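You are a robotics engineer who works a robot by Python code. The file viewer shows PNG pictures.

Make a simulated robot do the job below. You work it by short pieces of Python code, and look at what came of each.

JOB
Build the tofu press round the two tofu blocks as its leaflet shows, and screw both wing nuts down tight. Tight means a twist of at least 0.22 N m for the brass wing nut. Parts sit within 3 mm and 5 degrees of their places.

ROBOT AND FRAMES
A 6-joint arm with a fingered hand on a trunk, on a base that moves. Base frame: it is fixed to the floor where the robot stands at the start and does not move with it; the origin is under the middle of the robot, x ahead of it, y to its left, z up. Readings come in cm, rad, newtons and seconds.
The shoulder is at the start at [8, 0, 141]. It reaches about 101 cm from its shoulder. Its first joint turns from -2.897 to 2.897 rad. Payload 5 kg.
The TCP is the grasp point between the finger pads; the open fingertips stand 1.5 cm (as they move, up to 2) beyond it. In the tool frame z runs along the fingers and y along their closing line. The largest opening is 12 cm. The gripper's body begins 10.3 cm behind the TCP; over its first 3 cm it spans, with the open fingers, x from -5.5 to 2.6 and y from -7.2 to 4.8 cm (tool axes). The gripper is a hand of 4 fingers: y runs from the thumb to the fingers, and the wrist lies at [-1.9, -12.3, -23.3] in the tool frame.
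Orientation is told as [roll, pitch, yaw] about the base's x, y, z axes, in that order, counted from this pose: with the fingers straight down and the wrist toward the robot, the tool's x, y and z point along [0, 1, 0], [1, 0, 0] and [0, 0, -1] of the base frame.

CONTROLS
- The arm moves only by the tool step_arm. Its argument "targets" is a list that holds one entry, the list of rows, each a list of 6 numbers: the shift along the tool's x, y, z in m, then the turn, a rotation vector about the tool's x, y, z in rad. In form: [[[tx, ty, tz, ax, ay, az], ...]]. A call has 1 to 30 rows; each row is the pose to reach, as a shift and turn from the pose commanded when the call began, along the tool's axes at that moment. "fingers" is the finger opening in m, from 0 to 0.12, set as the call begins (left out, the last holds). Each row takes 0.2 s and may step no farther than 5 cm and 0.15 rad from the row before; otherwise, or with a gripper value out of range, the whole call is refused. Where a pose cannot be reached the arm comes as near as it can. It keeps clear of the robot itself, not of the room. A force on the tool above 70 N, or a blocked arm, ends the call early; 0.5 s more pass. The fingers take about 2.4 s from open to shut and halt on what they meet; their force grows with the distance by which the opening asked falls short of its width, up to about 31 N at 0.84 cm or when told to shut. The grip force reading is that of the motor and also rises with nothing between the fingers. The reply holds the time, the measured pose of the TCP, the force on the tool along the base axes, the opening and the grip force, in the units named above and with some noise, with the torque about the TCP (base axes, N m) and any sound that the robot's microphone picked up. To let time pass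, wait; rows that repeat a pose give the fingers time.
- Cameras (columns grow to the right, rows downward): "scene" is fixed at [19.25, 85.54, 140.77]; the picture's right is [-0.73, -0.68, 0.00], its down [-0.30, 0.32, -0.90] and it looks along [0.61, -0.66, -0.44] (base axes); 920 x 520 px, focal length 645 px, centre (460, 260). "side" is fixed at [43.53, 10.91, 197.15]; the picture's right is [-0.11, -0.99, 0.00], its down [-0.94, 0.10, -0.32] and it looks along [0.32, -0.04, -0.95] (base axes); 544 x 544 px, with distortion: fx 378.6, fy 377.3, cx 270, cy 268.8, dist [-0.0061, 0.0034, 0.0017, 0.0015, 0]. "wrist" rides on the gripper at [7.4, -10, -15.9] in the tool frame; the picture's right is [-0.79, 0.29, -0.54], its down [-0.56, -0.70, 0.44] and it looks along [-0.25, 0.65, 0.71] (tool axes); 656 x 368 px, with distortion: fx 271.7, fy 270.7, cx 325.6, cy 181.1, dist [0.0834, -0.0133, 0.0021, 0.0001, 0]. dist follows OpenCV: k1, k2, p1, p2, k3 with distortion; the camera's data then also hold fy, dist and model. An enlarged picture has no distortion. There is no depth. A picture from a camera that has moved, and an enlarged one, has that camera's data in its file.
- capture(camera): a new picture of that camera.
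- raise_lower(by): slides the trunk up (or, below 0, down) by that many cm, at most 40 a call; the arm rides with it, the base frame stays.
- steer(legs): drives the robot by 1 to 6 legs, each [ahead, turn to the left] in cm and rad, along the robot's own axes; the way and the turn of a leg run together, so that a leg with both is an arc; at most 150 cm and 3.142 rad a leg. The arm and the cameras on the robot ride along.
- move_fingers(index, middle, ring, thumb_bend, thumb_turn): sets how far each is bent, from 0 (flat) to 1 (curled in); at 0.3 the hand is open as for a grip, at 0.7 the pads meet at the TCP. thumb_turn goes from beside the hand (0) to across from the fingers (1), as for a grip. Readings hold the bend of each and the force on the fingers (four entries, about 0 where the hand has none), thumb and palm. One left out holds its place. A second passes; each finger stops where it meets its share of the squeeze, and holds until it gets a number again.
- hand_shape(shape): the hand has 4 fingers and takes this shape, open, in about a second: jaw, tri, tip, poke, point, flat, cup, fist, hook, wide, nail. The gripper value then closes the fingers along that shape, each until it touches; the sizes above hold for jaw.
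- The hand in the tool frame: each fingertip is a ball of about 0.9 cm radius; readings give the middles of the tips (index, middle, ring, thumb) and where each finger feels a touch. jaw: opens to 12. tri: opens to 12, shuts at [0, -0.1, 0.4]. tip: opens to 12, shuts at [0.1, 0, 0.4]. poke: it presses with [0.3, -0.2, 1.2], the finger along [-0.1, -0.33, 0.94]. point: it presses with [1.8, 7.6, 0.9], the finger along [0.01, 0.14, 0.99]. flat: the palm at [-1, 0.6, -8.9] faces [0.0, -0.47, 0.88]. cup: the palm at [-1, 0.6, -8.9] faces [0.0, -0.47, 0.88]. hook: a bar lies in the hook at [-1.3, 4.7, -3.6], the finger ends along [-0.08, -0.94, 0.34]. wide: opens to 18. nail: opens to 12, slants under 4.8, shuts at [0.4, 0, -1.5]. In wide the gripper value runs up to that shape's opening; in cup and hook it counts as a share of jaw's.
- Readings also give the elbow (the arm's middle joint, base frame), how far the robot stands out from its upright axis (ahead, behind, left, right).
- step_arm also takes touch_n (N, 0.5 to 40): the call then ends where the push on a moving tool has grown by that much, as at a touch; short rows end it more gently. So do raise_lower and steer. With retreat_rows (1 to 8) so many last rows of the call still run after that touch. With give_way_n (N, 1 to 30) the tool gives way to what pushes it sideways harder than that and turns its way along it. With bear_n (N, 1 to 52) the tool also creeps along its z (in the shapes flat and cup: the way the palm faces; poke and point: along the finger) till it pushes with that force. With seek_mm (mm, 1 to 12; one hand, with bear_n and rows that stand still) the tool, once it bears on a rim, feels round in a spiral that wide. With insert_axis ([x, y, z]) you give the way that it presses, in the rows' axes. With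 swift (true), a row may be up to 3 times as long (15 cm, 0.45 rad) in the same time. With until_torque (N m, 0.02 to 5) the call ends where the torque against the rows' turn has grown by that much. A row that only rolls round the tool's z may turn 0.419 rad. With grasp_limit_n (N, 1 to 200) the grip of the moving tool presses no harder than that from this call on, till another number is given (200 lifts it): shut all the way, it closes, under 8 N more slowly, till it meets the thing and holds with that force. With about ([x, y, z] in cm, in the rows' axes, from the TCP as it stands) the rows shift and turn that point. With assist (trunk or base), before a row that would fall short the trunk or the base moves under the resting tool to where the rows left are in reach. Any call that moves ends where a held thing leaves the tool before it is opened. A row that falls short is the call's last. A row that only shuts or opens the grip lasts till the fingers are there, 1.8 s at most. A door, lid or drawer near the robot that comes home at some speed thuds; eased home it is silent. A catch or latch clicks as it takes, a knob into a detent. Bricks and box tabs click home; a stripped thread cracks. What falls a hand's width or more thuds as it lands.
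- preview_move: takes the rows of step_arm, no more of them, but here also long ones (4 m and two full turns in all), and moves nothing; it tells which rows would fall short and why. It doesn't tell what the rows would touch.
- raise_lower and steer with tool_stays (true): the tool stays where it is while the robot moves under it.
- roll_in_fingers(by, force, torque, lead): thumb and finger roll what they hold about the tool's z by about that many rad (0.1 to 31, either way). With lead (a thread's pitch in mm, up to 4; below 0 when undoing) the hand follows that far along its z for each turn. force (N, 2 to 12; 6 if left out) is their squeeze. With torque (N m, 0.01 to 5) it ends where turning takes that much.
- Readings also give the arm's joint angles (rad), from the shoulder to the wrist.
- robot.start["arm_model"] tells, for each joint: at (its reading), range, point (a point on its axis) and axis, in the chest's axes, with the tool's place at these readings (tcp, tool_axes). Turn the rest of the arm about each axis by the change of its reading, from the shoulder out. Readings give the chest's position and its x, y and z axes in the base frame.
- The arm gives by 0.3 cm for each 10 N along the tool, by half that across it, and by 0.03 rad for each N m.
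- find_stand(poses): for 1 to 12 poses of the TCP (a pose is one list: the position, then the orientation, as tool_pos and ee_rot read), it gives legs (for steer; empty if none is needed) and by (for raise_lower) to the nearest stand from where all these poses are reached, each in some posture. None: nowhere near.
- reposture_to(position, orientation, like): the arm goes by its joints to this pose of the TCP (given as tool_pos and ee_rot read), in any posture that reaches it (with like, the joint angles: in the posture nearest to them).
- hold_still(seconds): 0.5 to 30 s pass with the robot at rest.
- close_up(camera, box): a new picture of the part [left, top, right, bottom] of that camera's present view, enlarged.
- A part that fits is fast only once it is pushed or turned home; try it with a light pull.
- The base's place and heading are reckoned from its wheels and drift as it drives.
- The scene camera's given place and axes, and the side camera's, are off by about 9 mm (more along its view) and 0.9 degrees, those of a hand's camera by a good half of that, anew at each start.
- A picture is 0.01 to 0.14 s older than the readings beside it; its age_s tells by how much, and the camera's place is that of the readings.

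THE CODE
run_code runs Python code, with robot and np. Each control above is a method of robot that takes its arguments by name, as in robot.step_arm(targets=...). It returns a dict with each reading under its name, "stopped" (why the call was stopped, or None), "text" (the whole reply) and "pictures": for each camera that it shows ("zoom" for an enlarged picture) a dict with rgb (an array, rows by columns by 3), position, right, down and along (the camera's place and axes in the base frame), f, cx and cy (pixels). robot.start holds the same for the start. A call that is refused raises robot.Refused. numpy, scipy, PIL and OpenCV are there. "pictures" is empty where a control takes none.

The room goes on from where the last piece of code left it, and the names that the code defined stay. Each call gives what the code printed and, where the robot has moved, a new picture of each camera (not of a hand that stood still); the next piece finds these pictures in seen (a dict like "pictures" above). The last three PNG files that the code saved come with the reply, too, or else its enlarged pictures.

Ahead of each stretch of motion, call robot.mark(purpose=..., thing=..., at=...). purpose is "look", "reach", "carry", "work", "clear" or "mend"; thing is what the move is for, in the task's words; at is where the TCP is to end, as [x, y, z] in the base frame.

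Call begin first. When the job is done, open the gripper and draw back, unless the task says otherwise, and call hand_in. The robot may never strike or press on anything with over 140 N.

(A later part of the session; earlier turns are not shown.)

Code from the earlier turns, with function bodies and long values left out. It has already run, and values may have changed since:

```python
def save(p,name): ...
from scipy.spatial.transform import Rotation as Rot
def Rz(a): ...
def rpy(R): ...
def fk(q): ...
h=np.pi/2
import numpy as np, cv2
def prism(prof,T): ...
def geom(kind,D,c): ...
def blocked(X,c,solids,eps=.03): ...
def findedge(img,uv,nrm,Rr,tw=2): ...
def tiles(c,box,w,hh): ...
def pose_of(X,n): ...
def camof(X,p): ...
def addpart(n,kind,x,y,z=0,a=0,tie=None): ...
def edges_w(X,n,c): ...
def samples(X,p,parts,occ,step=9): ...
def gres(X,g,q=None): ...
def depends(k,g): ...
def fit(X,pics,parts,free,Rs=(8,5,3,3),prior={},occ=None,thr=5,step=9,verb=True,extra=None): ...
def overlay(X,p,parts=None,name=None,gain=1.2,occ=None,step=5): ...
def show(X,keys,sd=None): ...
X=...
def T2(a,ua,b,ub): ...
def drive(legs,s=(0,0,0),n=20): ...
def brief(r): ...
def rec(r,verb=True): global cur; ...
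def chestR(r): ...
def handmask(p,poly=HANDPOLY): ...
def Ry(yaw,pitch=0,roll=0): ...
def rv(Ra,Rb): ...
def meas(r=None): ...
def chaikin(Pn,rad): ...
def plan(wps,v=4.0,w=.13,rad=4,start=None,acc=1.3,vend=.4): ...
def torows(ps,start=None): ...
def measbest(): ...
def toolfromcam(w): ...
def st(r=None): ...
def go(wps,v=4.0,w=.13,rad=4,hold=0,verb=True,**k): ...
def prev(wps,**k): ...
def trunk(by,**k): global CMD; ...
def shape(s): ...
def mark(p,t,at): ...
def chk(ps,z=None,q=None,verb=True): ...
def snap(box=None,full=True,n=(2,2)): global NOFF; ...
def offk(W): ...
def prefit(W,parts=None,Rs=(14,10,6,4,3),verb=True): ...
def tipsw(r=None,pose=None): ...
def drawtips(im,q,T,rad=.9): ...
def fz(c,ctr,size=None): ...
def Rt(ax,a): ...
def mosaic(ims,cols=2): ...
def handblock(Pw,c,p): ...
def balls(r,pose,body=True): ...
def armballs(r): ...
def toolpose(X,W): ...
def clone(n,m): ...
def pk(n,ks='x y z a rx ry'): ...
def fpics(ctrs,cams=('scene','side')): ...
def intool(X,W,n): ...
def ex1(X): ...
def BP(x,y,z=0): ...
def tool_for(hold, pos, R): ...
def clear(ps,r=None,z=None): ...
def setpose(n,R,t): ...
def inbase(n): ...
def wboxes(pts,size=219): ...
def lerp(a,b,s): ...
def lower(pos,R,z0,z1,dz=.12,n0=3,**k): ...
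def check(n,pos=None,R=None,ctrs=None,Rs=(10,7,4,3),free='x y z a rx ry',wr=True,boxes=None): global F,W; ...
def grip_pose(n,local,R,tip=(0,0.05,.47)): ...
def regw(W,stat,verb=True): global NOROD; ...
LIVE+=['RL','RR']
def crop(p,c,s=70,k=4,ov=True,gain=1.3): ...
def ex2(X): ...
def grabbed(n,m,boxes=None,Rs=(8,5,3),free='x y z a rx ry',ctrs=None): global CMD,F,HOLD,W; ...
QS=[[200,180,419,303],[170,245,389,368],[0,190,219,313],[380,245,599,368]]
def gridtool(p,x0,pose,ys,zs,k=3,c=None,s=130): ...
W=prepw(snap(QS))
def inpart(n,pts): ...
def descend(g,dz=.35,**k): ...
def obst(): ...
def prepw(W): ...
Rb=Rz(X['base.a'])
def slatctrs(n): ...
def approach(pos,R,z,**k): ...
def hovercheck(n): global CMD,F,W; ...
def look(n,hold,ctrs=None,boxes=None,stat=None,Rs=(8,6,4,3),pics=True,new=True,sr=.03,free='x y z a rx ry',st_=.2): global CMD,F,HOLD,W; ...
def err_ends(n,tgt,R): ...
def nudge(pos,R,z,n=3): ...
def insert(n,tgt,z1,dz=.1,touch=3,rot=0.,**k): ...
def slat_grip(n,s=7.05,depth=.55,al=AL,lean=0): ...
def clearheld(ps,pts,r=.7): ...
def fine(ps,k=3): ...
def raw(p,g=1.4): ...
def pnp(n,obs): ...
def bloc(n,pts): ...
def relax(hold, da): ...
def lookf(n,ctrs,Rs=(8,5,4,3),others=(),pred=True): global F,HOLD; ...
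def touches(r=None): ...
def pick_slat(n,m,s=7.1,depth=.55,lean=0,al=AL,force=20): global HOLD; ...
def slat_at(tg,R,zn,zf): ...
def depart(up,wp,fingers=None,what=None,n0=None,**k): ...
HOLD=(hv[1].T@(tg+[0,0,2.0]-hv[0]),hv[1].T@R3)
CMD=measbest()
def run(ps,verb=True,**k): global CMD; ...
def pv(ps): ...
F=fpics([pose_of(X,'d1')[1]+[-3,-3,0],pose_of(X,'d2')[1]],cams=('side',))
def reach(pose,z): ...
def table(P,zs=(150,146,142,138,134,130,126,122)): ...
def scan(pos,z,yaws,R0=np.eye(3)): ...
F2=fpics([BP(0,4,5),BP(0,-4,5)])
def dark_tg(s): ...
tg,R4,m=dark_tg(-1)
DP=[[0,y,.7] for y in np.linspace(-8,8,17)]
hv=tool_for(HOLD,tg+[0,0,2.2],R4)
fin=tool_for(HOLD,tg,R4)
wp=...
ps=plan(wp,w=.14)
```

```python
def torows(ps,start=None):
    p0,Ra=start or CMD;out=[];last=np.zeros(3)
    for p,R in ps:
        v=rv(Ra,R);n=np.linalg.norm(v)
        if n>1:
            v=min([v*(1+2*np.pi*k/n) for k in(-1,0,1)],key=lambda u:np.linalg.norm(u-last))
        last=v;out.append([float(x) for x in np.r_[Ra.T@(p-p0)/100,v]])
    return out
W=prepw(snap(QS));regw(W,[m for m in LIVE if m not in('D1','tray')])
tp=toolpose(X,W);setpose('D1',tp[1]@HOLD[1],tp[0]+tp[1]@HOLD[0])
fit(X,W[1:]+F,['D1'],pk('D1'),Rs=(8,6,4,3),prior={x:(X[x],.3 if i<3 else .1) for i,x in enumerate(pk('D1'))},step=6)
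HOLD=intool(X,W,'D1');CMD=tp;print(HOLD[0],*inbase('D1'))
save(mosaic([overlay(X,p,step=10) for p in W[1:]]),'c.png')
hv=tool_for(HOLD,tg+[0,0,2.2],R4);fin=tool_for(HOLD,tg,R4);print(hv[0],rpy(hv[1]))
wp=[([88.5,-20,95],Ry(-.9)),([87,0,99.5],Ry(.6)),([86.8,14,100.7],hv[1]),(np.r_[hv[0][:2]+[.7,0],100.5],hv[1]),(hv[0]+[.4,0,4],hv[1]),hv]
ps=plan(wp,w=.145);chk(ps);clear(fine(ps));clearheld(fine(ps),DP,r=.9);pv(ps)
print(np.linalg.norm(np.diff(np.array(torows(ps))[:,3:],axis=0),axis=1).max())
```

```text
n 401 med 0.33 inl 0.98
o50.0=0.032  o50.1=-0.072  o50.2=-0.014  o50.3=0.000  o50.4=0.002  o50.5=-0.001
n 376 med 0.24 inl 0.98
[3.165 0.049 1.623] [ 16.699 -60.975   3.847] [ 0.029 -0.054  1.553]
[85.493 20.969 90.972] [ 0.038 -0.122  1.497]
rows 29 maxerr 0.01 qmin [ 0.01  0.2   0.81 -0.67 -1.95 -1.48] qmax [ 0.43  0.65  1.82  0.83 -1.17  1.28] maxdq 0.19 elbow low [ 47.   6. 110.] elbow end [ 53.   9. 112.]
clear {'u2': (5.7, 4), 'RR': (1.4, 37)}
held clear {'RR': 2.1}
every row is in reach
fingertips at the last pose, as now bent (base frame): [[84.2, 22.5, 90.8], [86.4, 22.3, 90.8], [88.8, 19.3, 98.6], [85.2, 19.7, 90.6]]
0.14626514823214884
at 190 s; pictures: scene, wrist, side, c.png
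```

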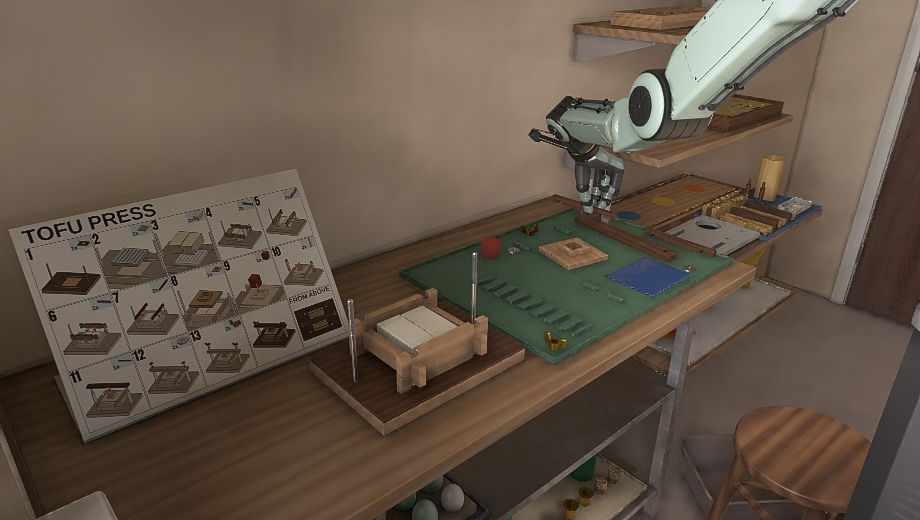

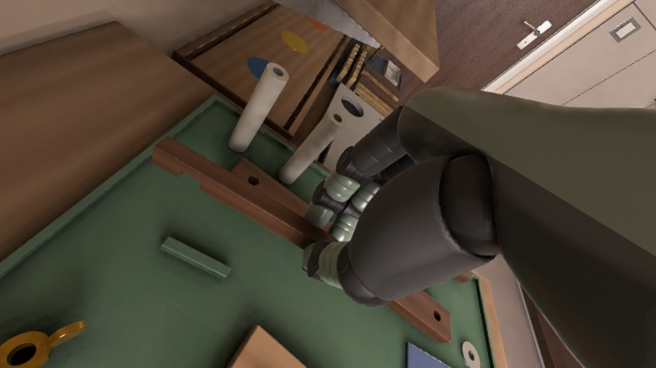

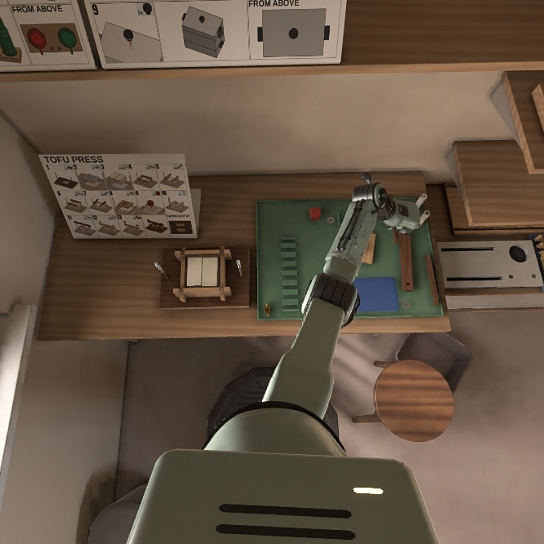

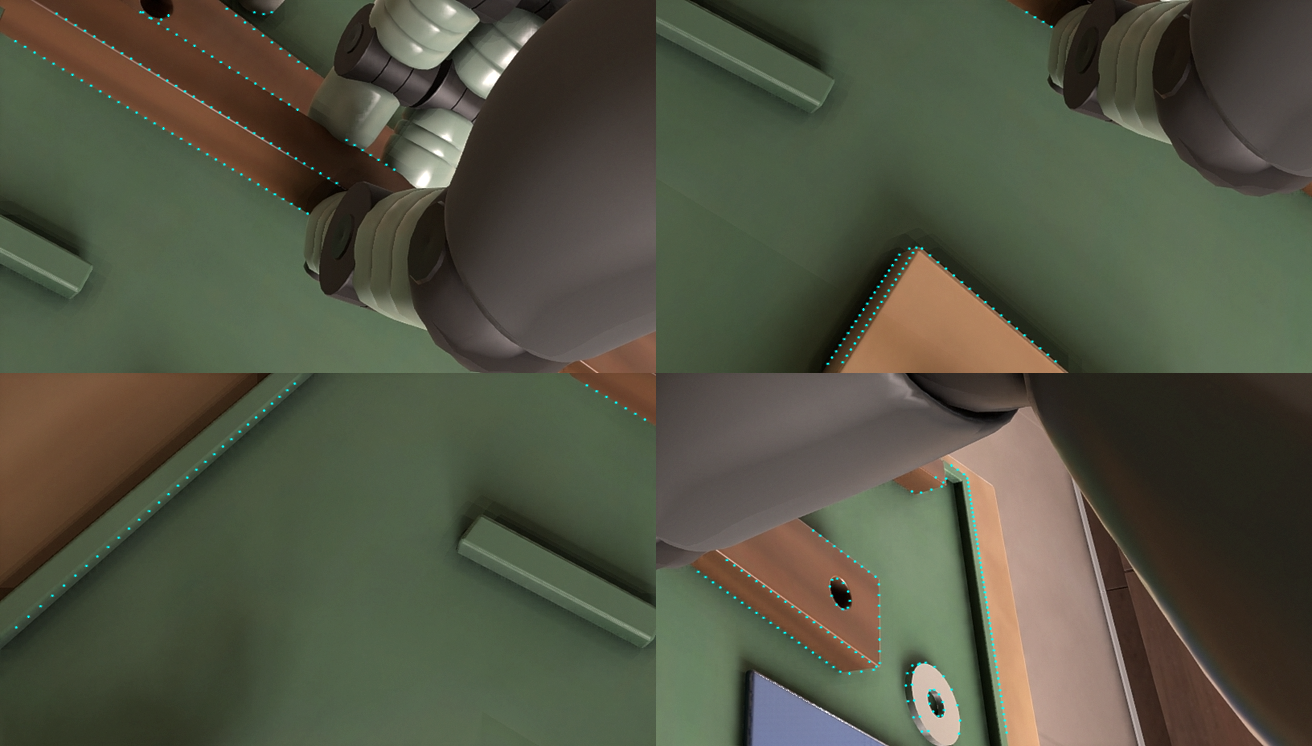

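```python
run(ps)
lookf('D1',[BP(-5,-6.1,7),BP(5,-6.1,7)])
print(err_ends('D1',tg,R4))
print('touch',inpart('D1',touches()@CMD[1].T+CMD[0]))
```

```text
stop None t 196.1 pos [85.26, 21.0, 91.13] rot [0.04, -0.118, 1.499] F [0.8, -0.2, -0.8] M [0.0, 0.02, -0.01] w 0.94 grip 9.0 [4.3, 3.8, 0.0, 0.0, 8.3, 0.0] 
  tips [[1.13, 1.3, 0.37], [-1.13, 1.42, 0.38], [-3.31, -0.48, -7.83], [0.06, -1.34, 0.3]] q [0.009, 0.326, 0.0, 1.386, 0.775, -1.731, -1.475] trunk 148.99 ['touch: [[1.12, 0.68, 0.42], [-1.1, 0.75, 0.28], -, [-0.05, -0.53, 0.41]]', "joints allow a turn about the tool's z of: [3.142, -0.698]"]
n 267 med 0.7 inl 0.76
D1 [ 0.017 -6.171  6.499] [ 0.02   0.059 -1.547]
[array([-0.031,  0.   ,  2.258]), array([0.063, 0.003, 1.974])]
touch [[-0.575  2.113  1.203]
 [-0.635  4.338  1.219]
 [ 0.634  3.277  1.07 ]]
at 196 s; pictures: scene, wrist, side, a.png, b.png
```

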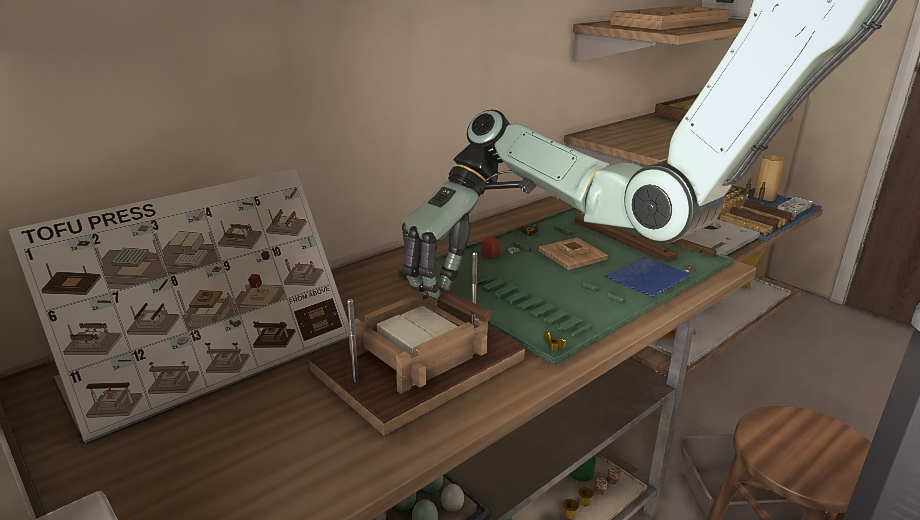

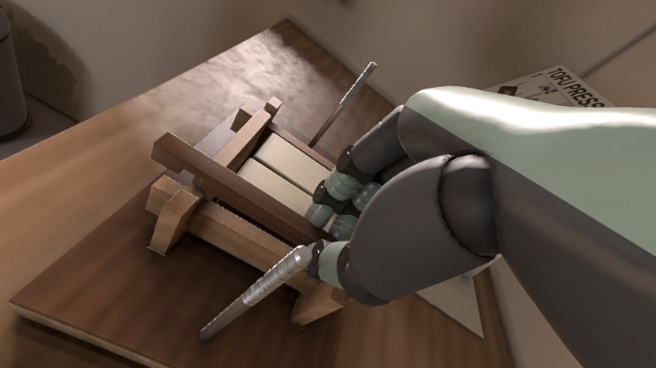

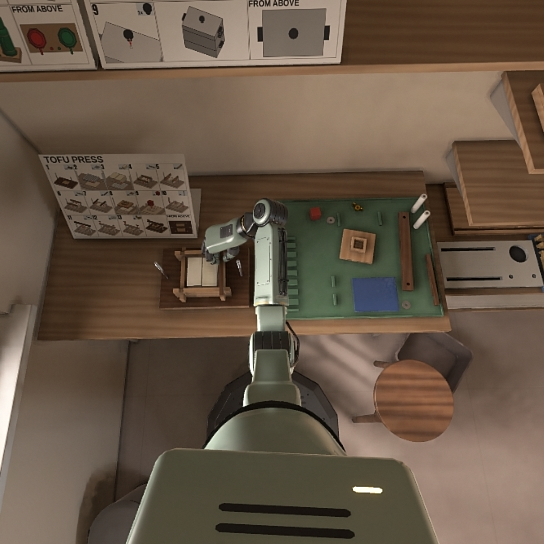

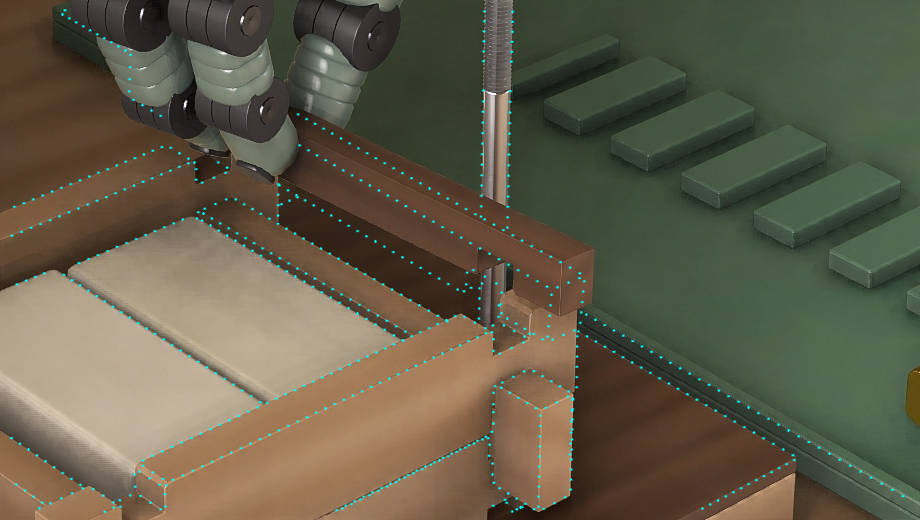

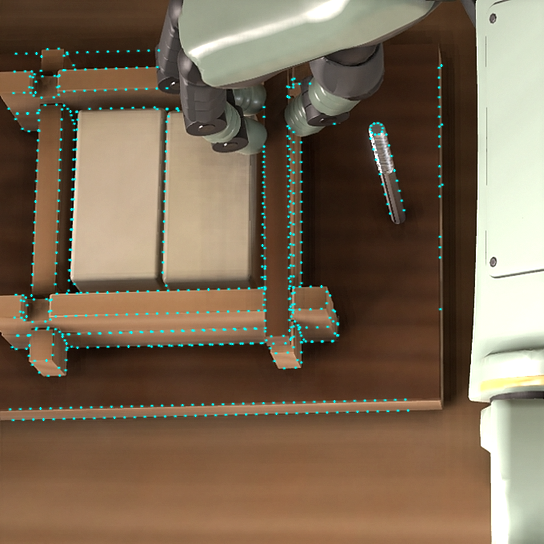

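```python
HOLD=(hv[1].T@(tg+[0,0,2.2]-hv[0]),hv[1].T@R4);CMD=measbest()
QD=[[130,110,349,233],[240,170,459,293],[130,190,349,313]]
look('D1',HOLD,boxes=QD,ctrs=[BP(-5,-6.1,7),BP(5,-6.1,7)],Rs=(14,10,6,4,3),pics=2)
print(err_ends('D1',tg,R4))
```

```text
n 5142 med 0.31 inl 0.93
o51.0=-0.006  o51.1=0.028  o51.2=-0.033  o51.3=-0.001  o51.4=-0.000  o51.5=0.001
tool [85.223 20.967 91.045] [ 0.04  -0.119  1.499] cmd [85.229 20.939 91.079] [ 0.041 -0.12   1.498]
hold shift [ 0.062 -0.026 -0.201] [-0.039  0.028  0.009]
first [-0.309 -6.247  6.862] [-0.041  0.025 -1.544]
in base [-0.311 -6.247  6.863] [-0.041  0.025 -1.544] sd [0.01  0.008 0.008 0.001 0.005 0.002]
fixed only: d [-0.01   0.027  0.004] -0.002 sd [0.022 0.015 0.014 0.003 0.008 0.003]
[array([ 0.001, -0.333,  2.191]), array([ 0.173, -0.321,  2.767])]
at 196 s; pictures: a.png, c.png, b.png
```

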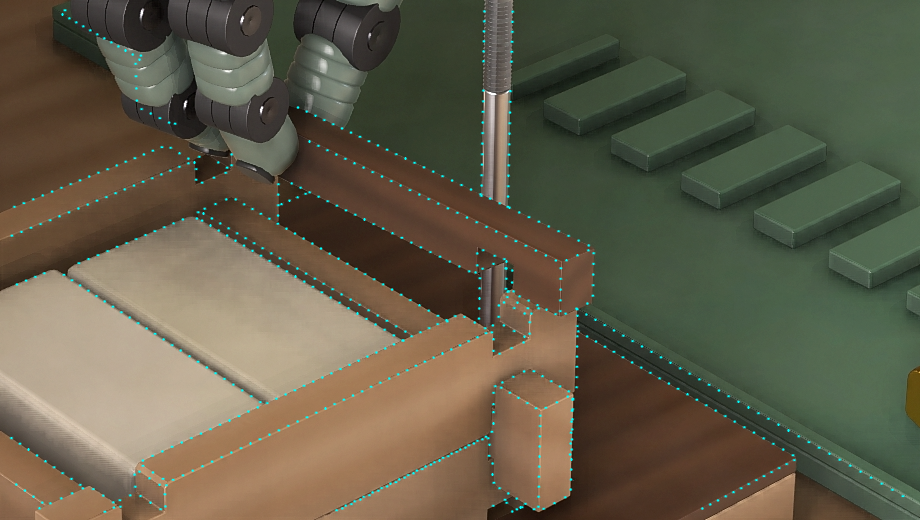

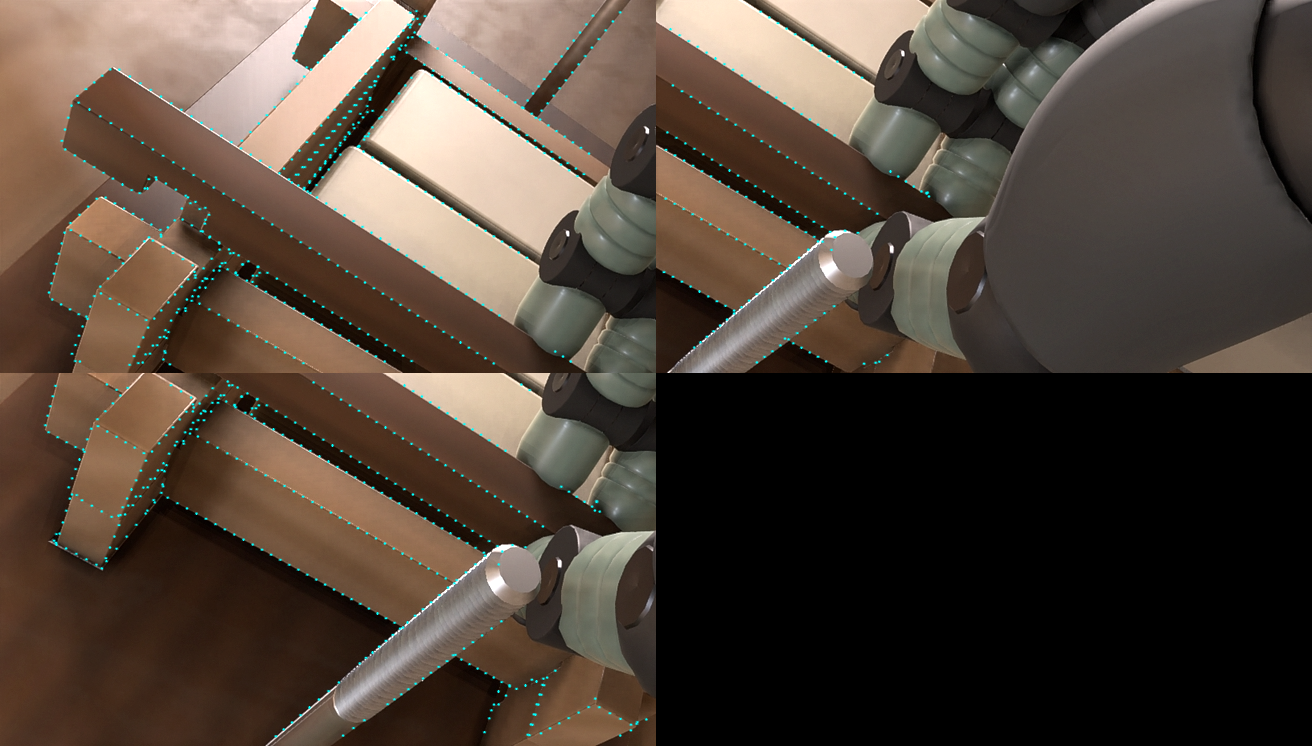

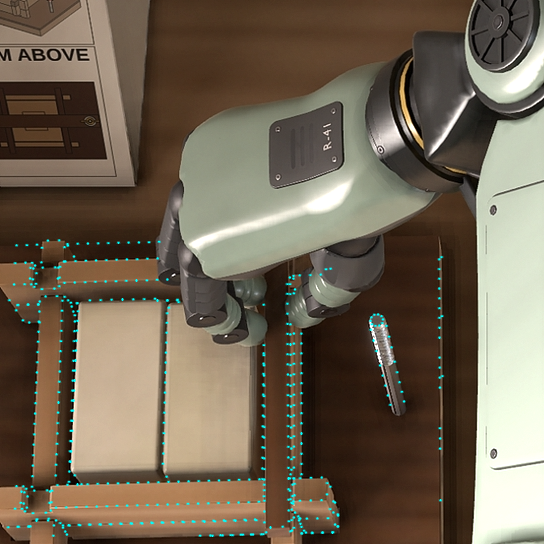

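```python
a=tool_for(HOLD,tg+[0,0,1.05],R4)
ps=plan([(a[0]+[0,0,.5],a[1]),a],v=.6,w=.03,rad=.2,acc=.3,vend=.15);clear(ps);run(ps,verb=False)
look('D1',HOLD,boxes=QD,ctrs=[BP(-5,-6.1,6),BP(5,-6.1,6)],Rs=(8,6,4,3),pics=1)
print(err_ends('D1',tg,R4))
```

```text
clear {'RR': (0.9, 38)}
n 4844 med 0.33 inl 0.9
o52.0=0.033  o52.1=0.175  o52.2=0.087  o52.3=0.000  o52.4=-0.002  o52.5=0.000
tool [85.531 21.011 89.777] [ 0.    -0.094  1.494] cmd [85.498 21.027 89.754] [-0.001 -0.094  1.492]
hold shift [-0.04   0.073  0.05 ] [ 0.019  0.035 -0.017]
first [ 0.088 -6.096  5.418] [ 0.017  0.035 -1.57 ]
in base [ 0.085 -6.096  5.418] [ 0.017  0.035 -1.57 ] sd [0.011 0.008 0.008 0.001 0.005 0.002]
fixed only: d [-0.01   0.024  0.001] 0.0019 sd [0.022 0.018 0.017 0.003 0.009 0.003]
[array([0.051, 0.069, 1.155]), array([-0.168,  0.073,  0.915])]
at 197 s; pictures: scene, wrist, side, a.png, c.png
```

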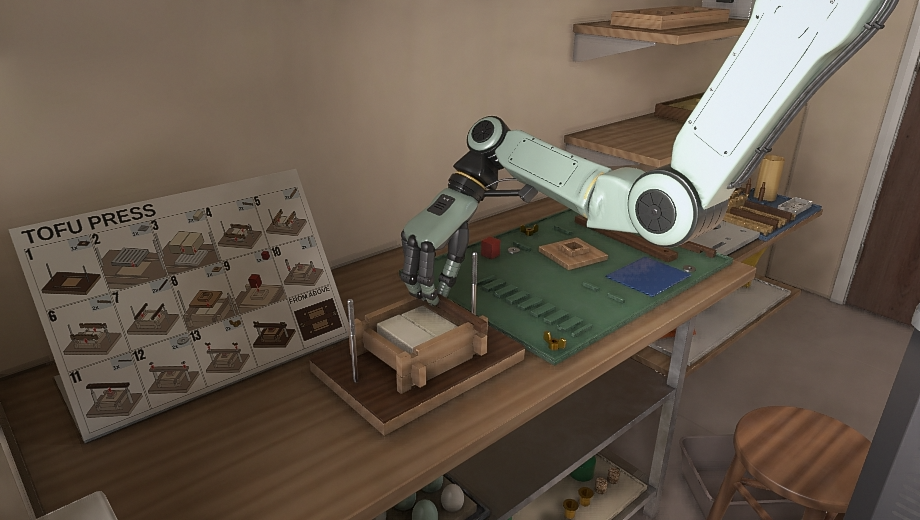

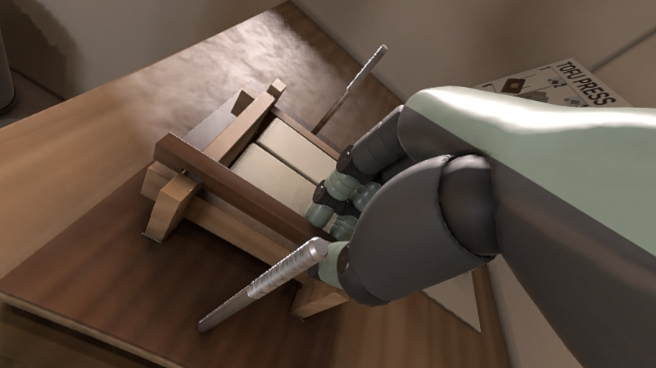

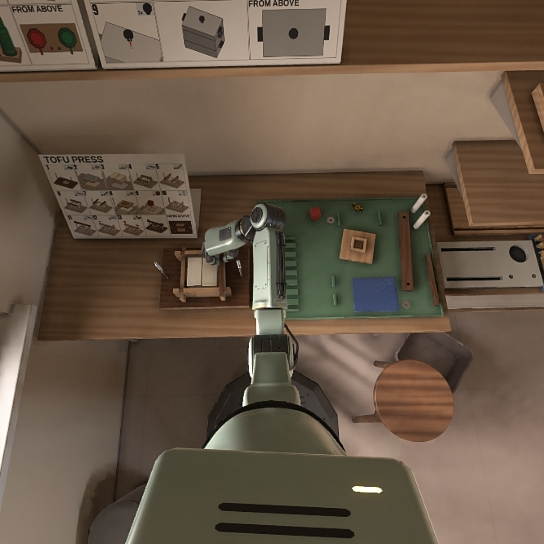

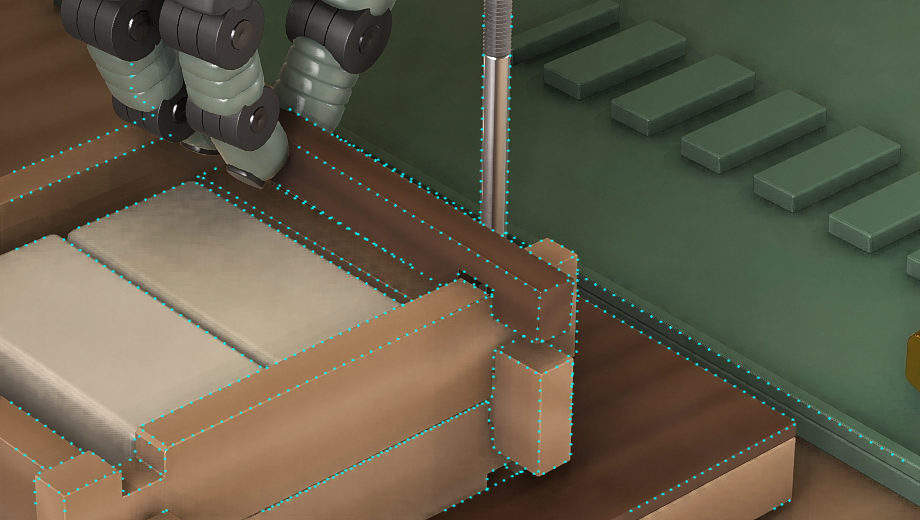

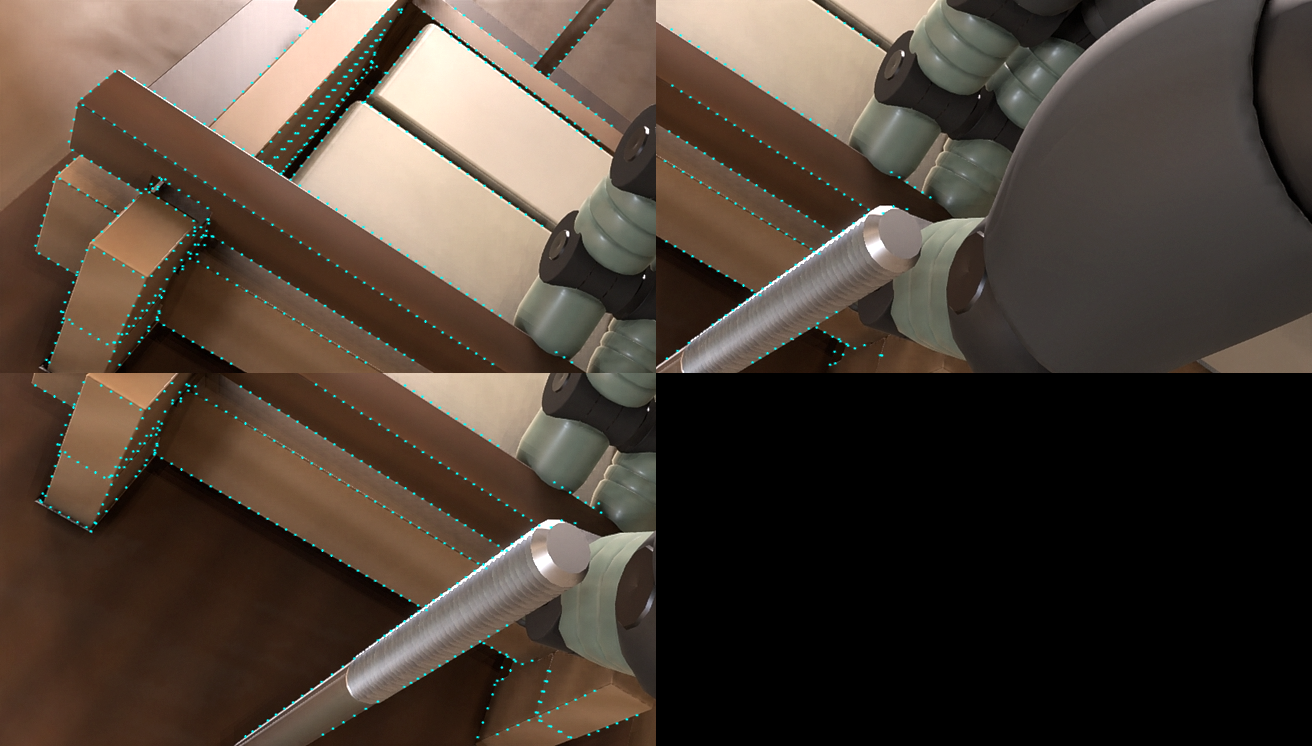

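```python
a=tool_for(HOLD,tg+[0,0,.98],R4@Rt(1,.02))
run([lerp(CMD,a,s) for s in(.5,1)],verb=False)
look('D1',HOLD,boxes=QD,ctrs=[BP(-5,-6.1,6),BP(5,-6.1,6)],Rs=(8,6,4,3),pics=1)
print(err_ends('D1',tg,R4))
```

```text
n 4825 med 0.36 inl 0.9
o53.0=0.081  o53.1=0.149  o53.2=-0.040  o53.3=0.001  o53.4=-0.002  o53.5=0.001
tool [85.526 21.013 89.647] [ 0.011 -0.08   1.508] cmd [85.488 21.027 89.67 ] [ 0.018 -0.08   1.508]
hold shift [0.012 0.012 0.023] [ 0.002 -0.001 -0.001]
first [ 0.051 -6.143  5.303] [ 0.009  0.018 -1.557]
in base [ 0.052 -6.15   5.296] [ 0.009  0.019 -1.557] sd [0.011 0.008 0.008 0.001 0.005 0.002]
fixed only: d [-0.012  0.024 -0.003] 0.0013 sd [0.023 0.017 0.015 0.003 0.009 0.003]
[array([0.009, 0.036, 0.974]), array([-0.018,  0.037,  0.851])]
at 198 s; pictures: scene, wrist, side, a.png, c.png
```

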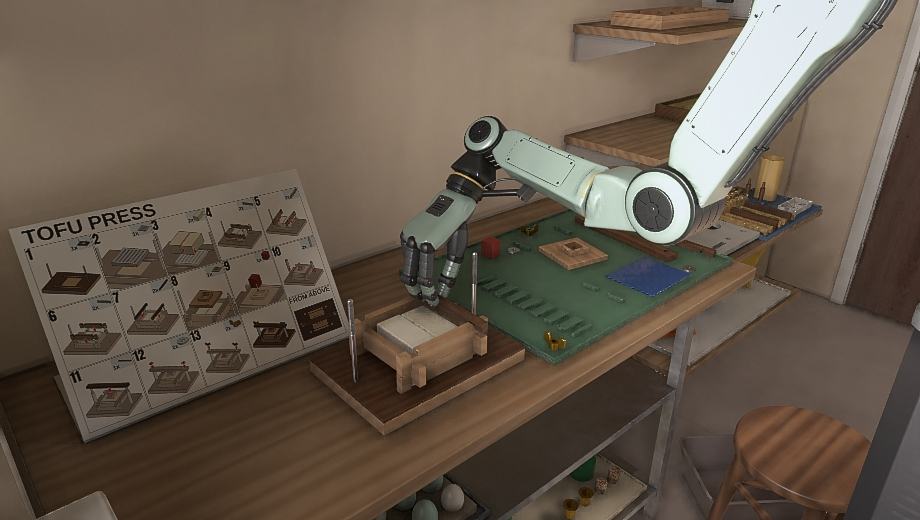

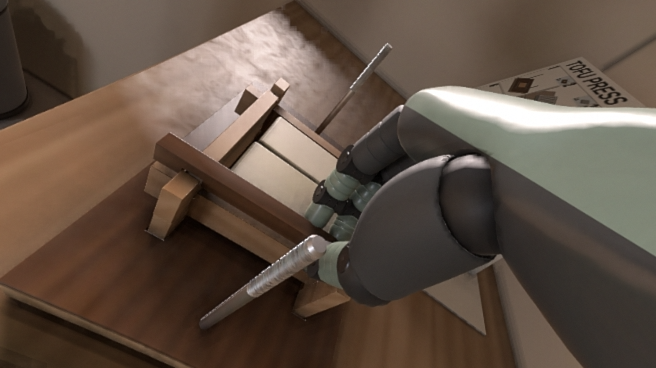

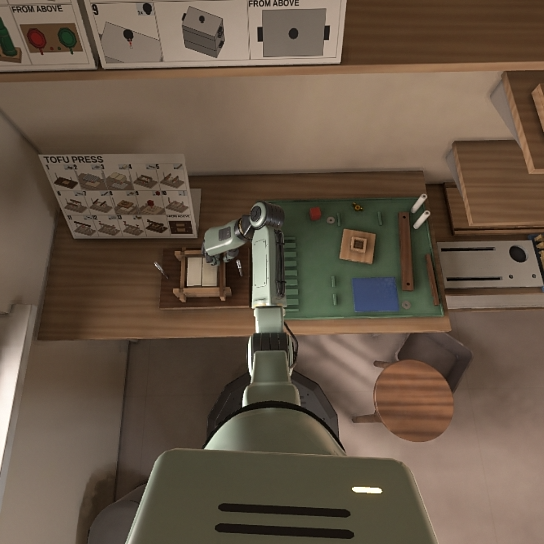

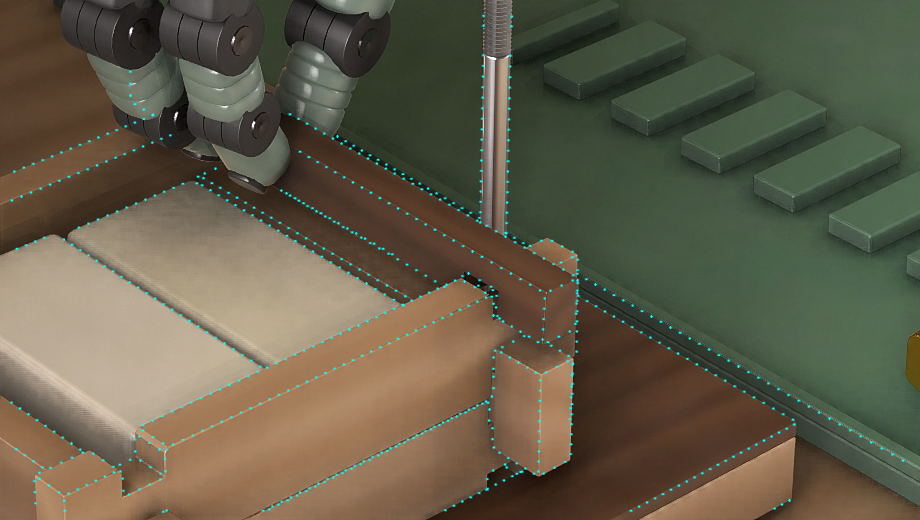

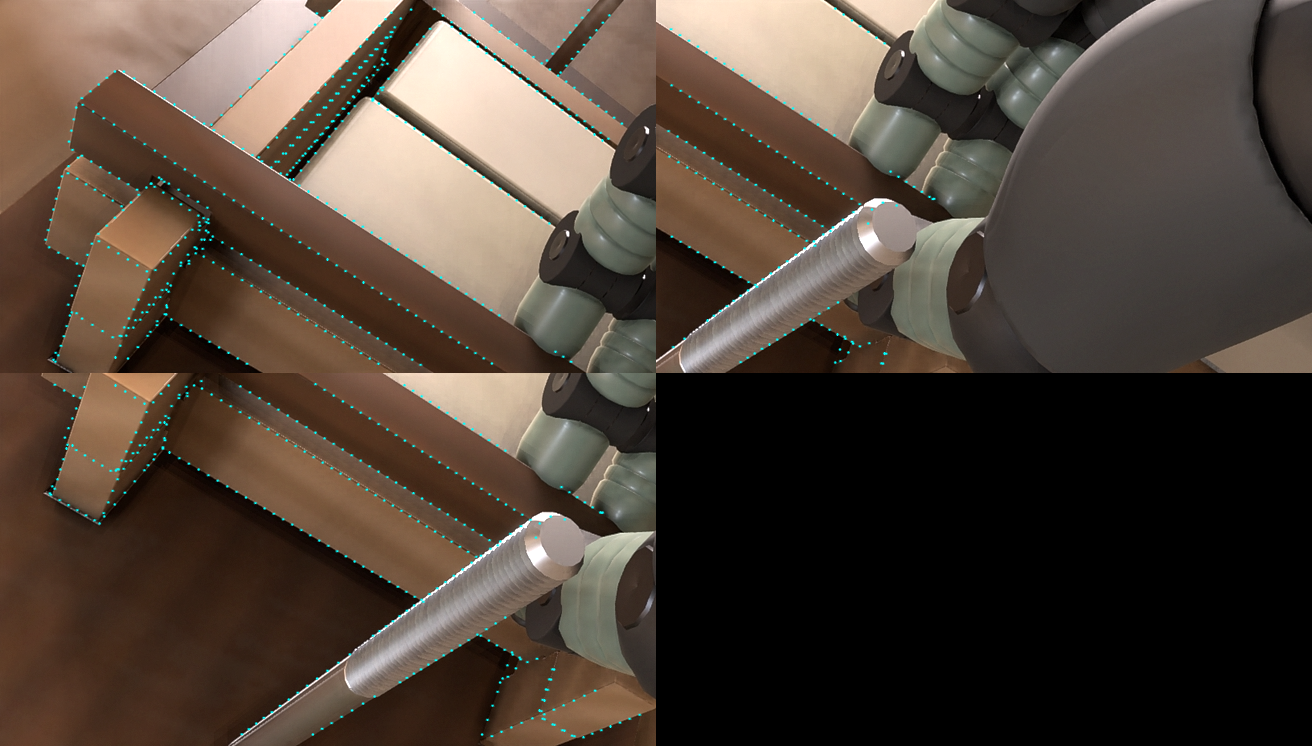

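```python
ps=[(CMD[0]-Rb@[.02,0,d],CMD[1]) for d in (.12,.24,.35,.44,.52)]
r=run(ps,touch_n=2.5)
lookf('D1',[BP(-5,-6.1,5.5),BP(5,-6.1,5.5)],Rs=(6,4,3))
e=err_ends('D1',tg,R4);print(e)
if max(e[0][2],e[1][2])<.62:
    mark('clear','dark top slat',CMD[0]+[0,0,4])
    run([CMD],fingers=.018)
    check('D1',tg,R4,ctrs=[BP(-5,-6.1,5.5),BP(5,-6.1,5.5)],wr=False,Rs=(8,5,3));print(err_ends('D1',tg,R4))
```

```text
stop None t 199.3 pos [85.51, 21.14, 89.21] rot [0.016, -0.077, 1.507] F [1.1, 0.1, -0.4] M [-0.04, 0.03, 0.03] w 0.81 grip 9.0 [3.9, 3.9, 0.1, 0.0, 7.9, 0.0] 
  tips [[1.06, 1.39, 0.56], [-1.06, 1.27, 0.45], [-3.31, -0.48, -7.83], [0.06, -1.34, 0.3]] q [-0.012, 0.321, 0.0, 1.356, 0.73, -1.681, -1.51] trunk 148.99 ['touch: [[1.22, 0.72, 0.42], [-1.1, 0.62, 0.41], -, [0.03, -0.56, 0.43]]', "joints allow a turn about the tool's z of: [3.316, -1.047]"]
n 521 med 0.32 inl 0.91
D1 [-0.029 -6.095  4.889] [-0.019  0.025 -1.557]
[array([-0.053, -0.044,  0.373]), array([-0.068, -0.042,  0.638])]
at 199 s; pictures: scene, wrist, side, a.png, b.png
```

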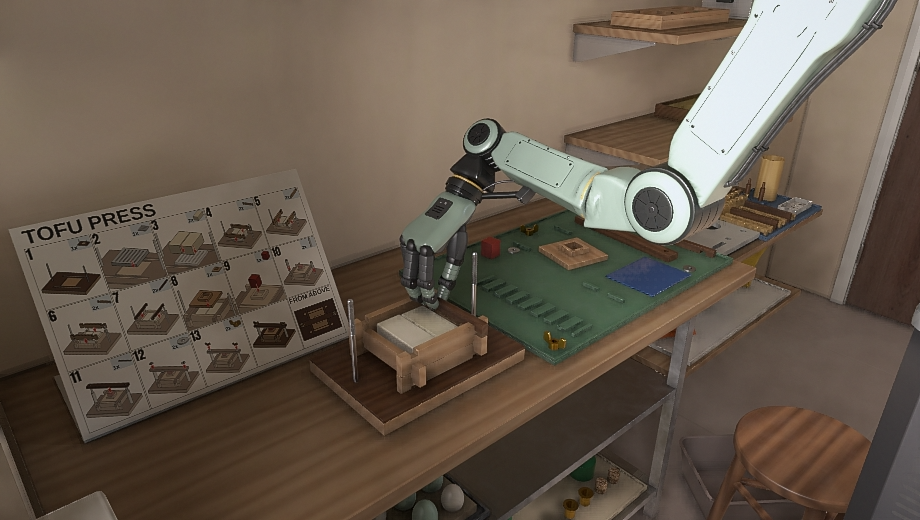

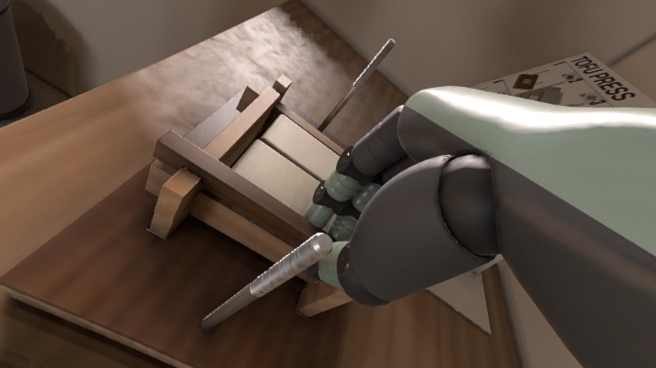

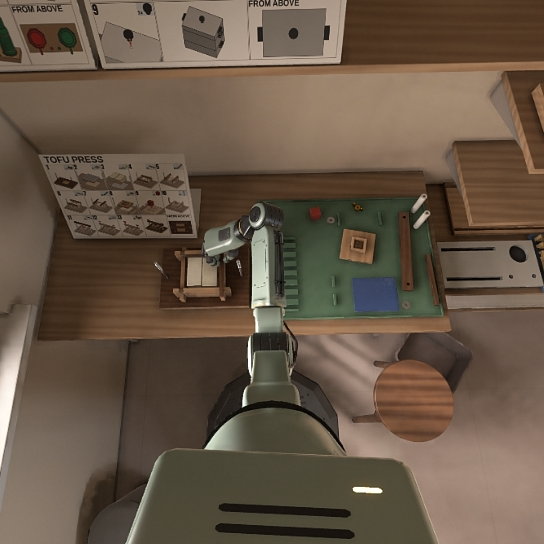

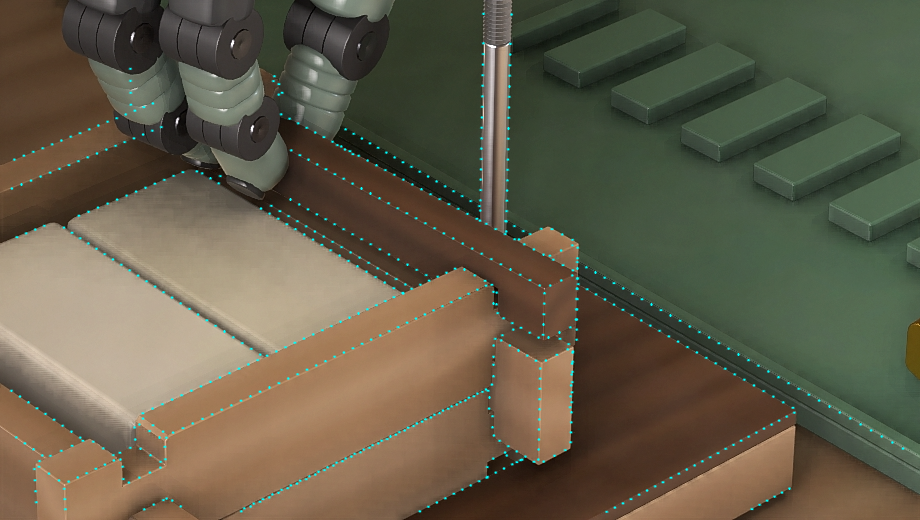

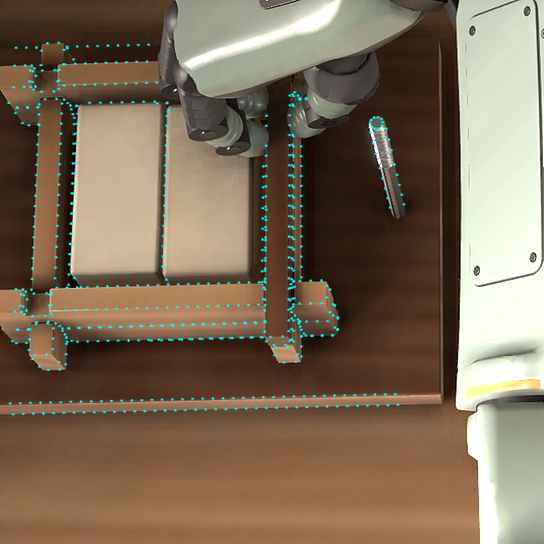

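```python
mark('clear','dark top slat',CMD[0]+[0,0,4])
run([CMD],fingers=.018)
check('D1',tg,R4,ctrs=[BP(-5,-6.1,5.5),BP(5,-6.1,5.5)],wr=False,Rs=(8,5,3));print(err_ends('D1',tg,R4))
```

```text
stop None t 200.8 pos [85.51, 21.15, 89.22] rot [0.016, -0.077, 1.507] F [-0.1, -0.2, -0.4] M [0.02, 0.04, 0.01] w 1.75 grip 0.0 [0.0, 0.0, 0.0, 0.1, 0.0, 0.0] 
  tips [[1.13, 1.74, 0.52], [-1.05, 1.8, 0.45], [-3.29, -0.99, -6.73], [0.01, -1.91, 0.41]] q [-0.012, 0.319, 0.0, 1.358, 0.73, -1.681, -1.51] trunk 148.99 ['mean force: [-0.1, -0.14, 0.26]', "joints allow a turn about the tool's z of: [3.316, -1.047]"]
n 500 med 0.27 inl 0.86
D1 in base [ 0.026 -6.161  4.371] [-0.002 -0.021 -1.554] sd [0.022 0.014 0.014 0.002 0.01  0.003]
[array([-0.   ,  0.011, -0.028]), array([0.013, 0.011, 0.003])]
at 201 s; pictures: scene, wrist, side, a.png, b.png
```

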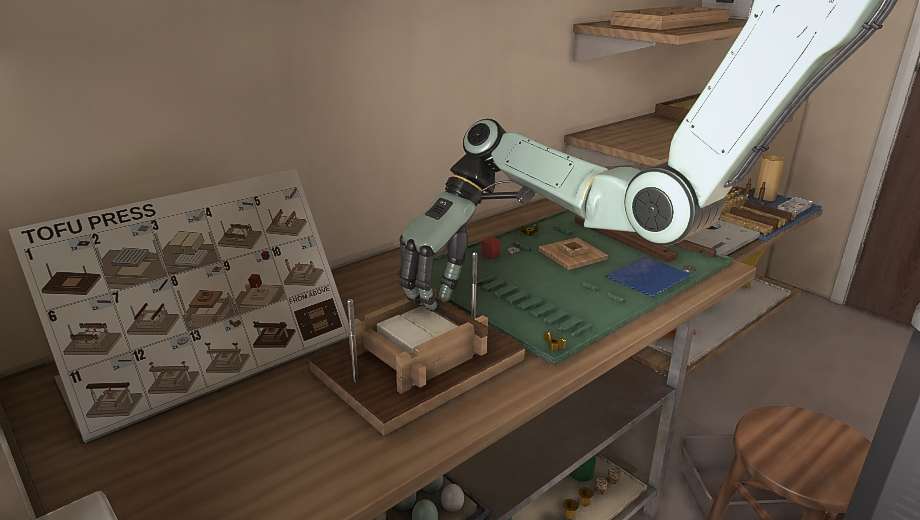

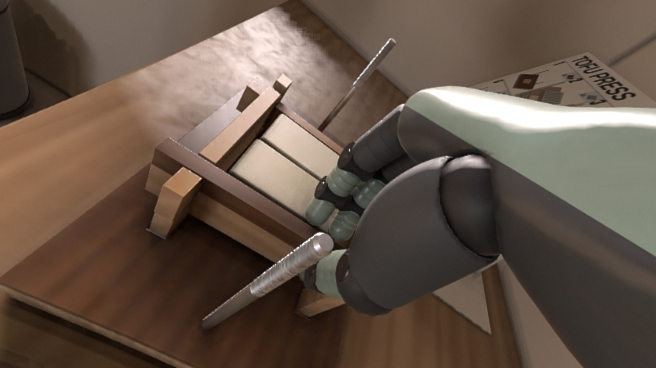

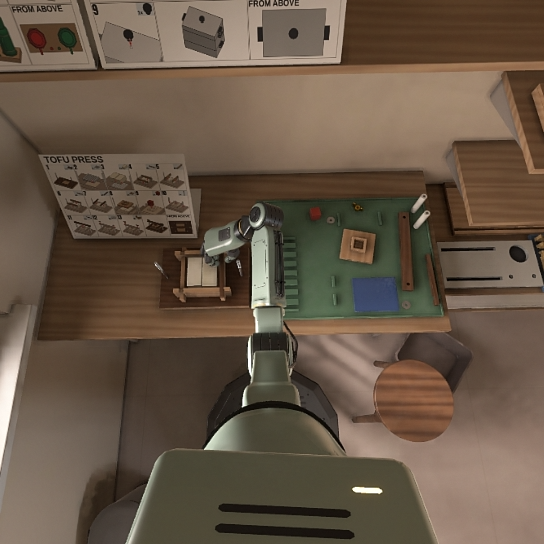

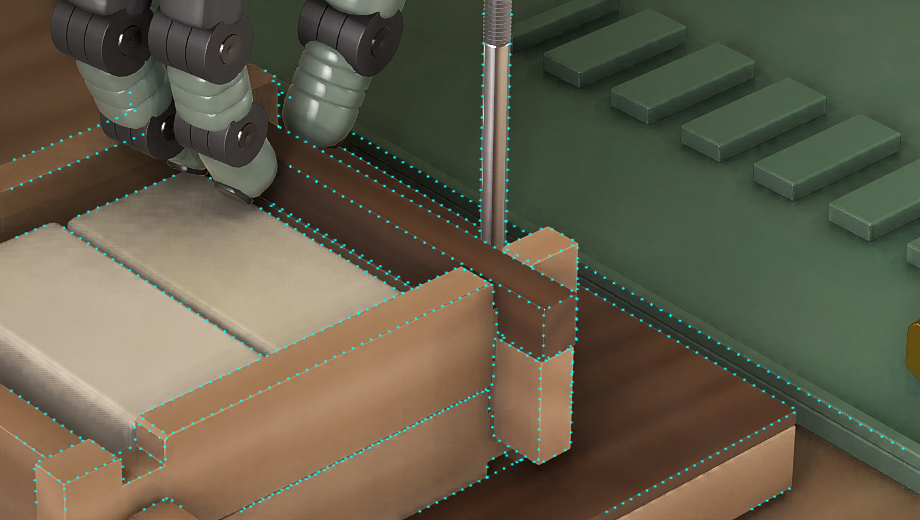

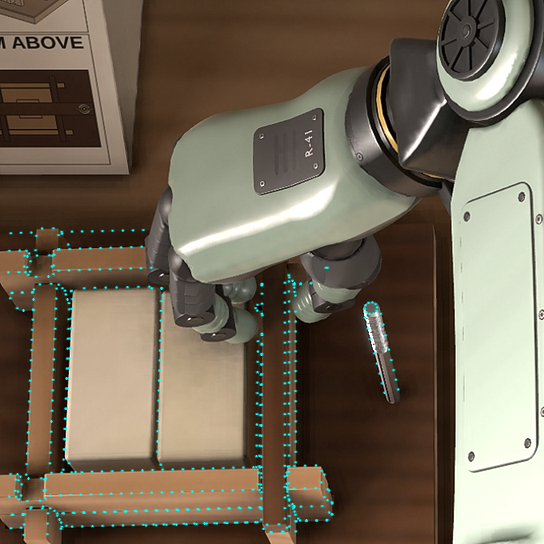

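```python
g=grip_pose('d2',(0,3.2,X['dH']),Ry(X['d2.a']-np.pi,-.11),tip=(0,.25,.02));print(g[0],rpy(g[1]))
hov=(g[0]+[0,0,1.7],g[1])
up=plan([(CMD[0]+[.3,0,3],CMD[1])],v=3,vend=.8)
wp=[(CMD[0]+[1.5,0,10.5],CMD[1]),([87.5,10,100.3],Ry(1.0)),([83,-15,96],Ry(-.4)),(np.r_[hov[0][:2]+[1.5,4],90],hov[1]),(hov[0]+[0,0,3],hov[1]),hov]
ps=plan(wp,start=up[-1],w=.145);chk(up+ps);clear(fine(up+ps));pv(up+ps);print(len(ps))
```

```text
[ 70.376 -44.031  82.516] [ 0.   -0.11 -1.65]
rows 32 maxerr 0.01 qmin [-0.01  0.11  1.1  -0.61 -1.85 -1.49] qmax [ 0.78  0.38  1.89  0.75 -0.98  0.98] maxdq 0.14 elbow low [ 43.   6. 109.] elbow end [ 48.  -3. 113.]
clear {'RR': (1.1, 38)}
every row is in reach
fingertips at the last pose, as now bent (base frame): [[71.3, -45.9, 83.9], [69.1, -45.7, 83.9], [67.2, -42.2, 90.8], [70.5, -42.1, 83.6]]
29
at 201 s; pictures: scene, wrist, side
```

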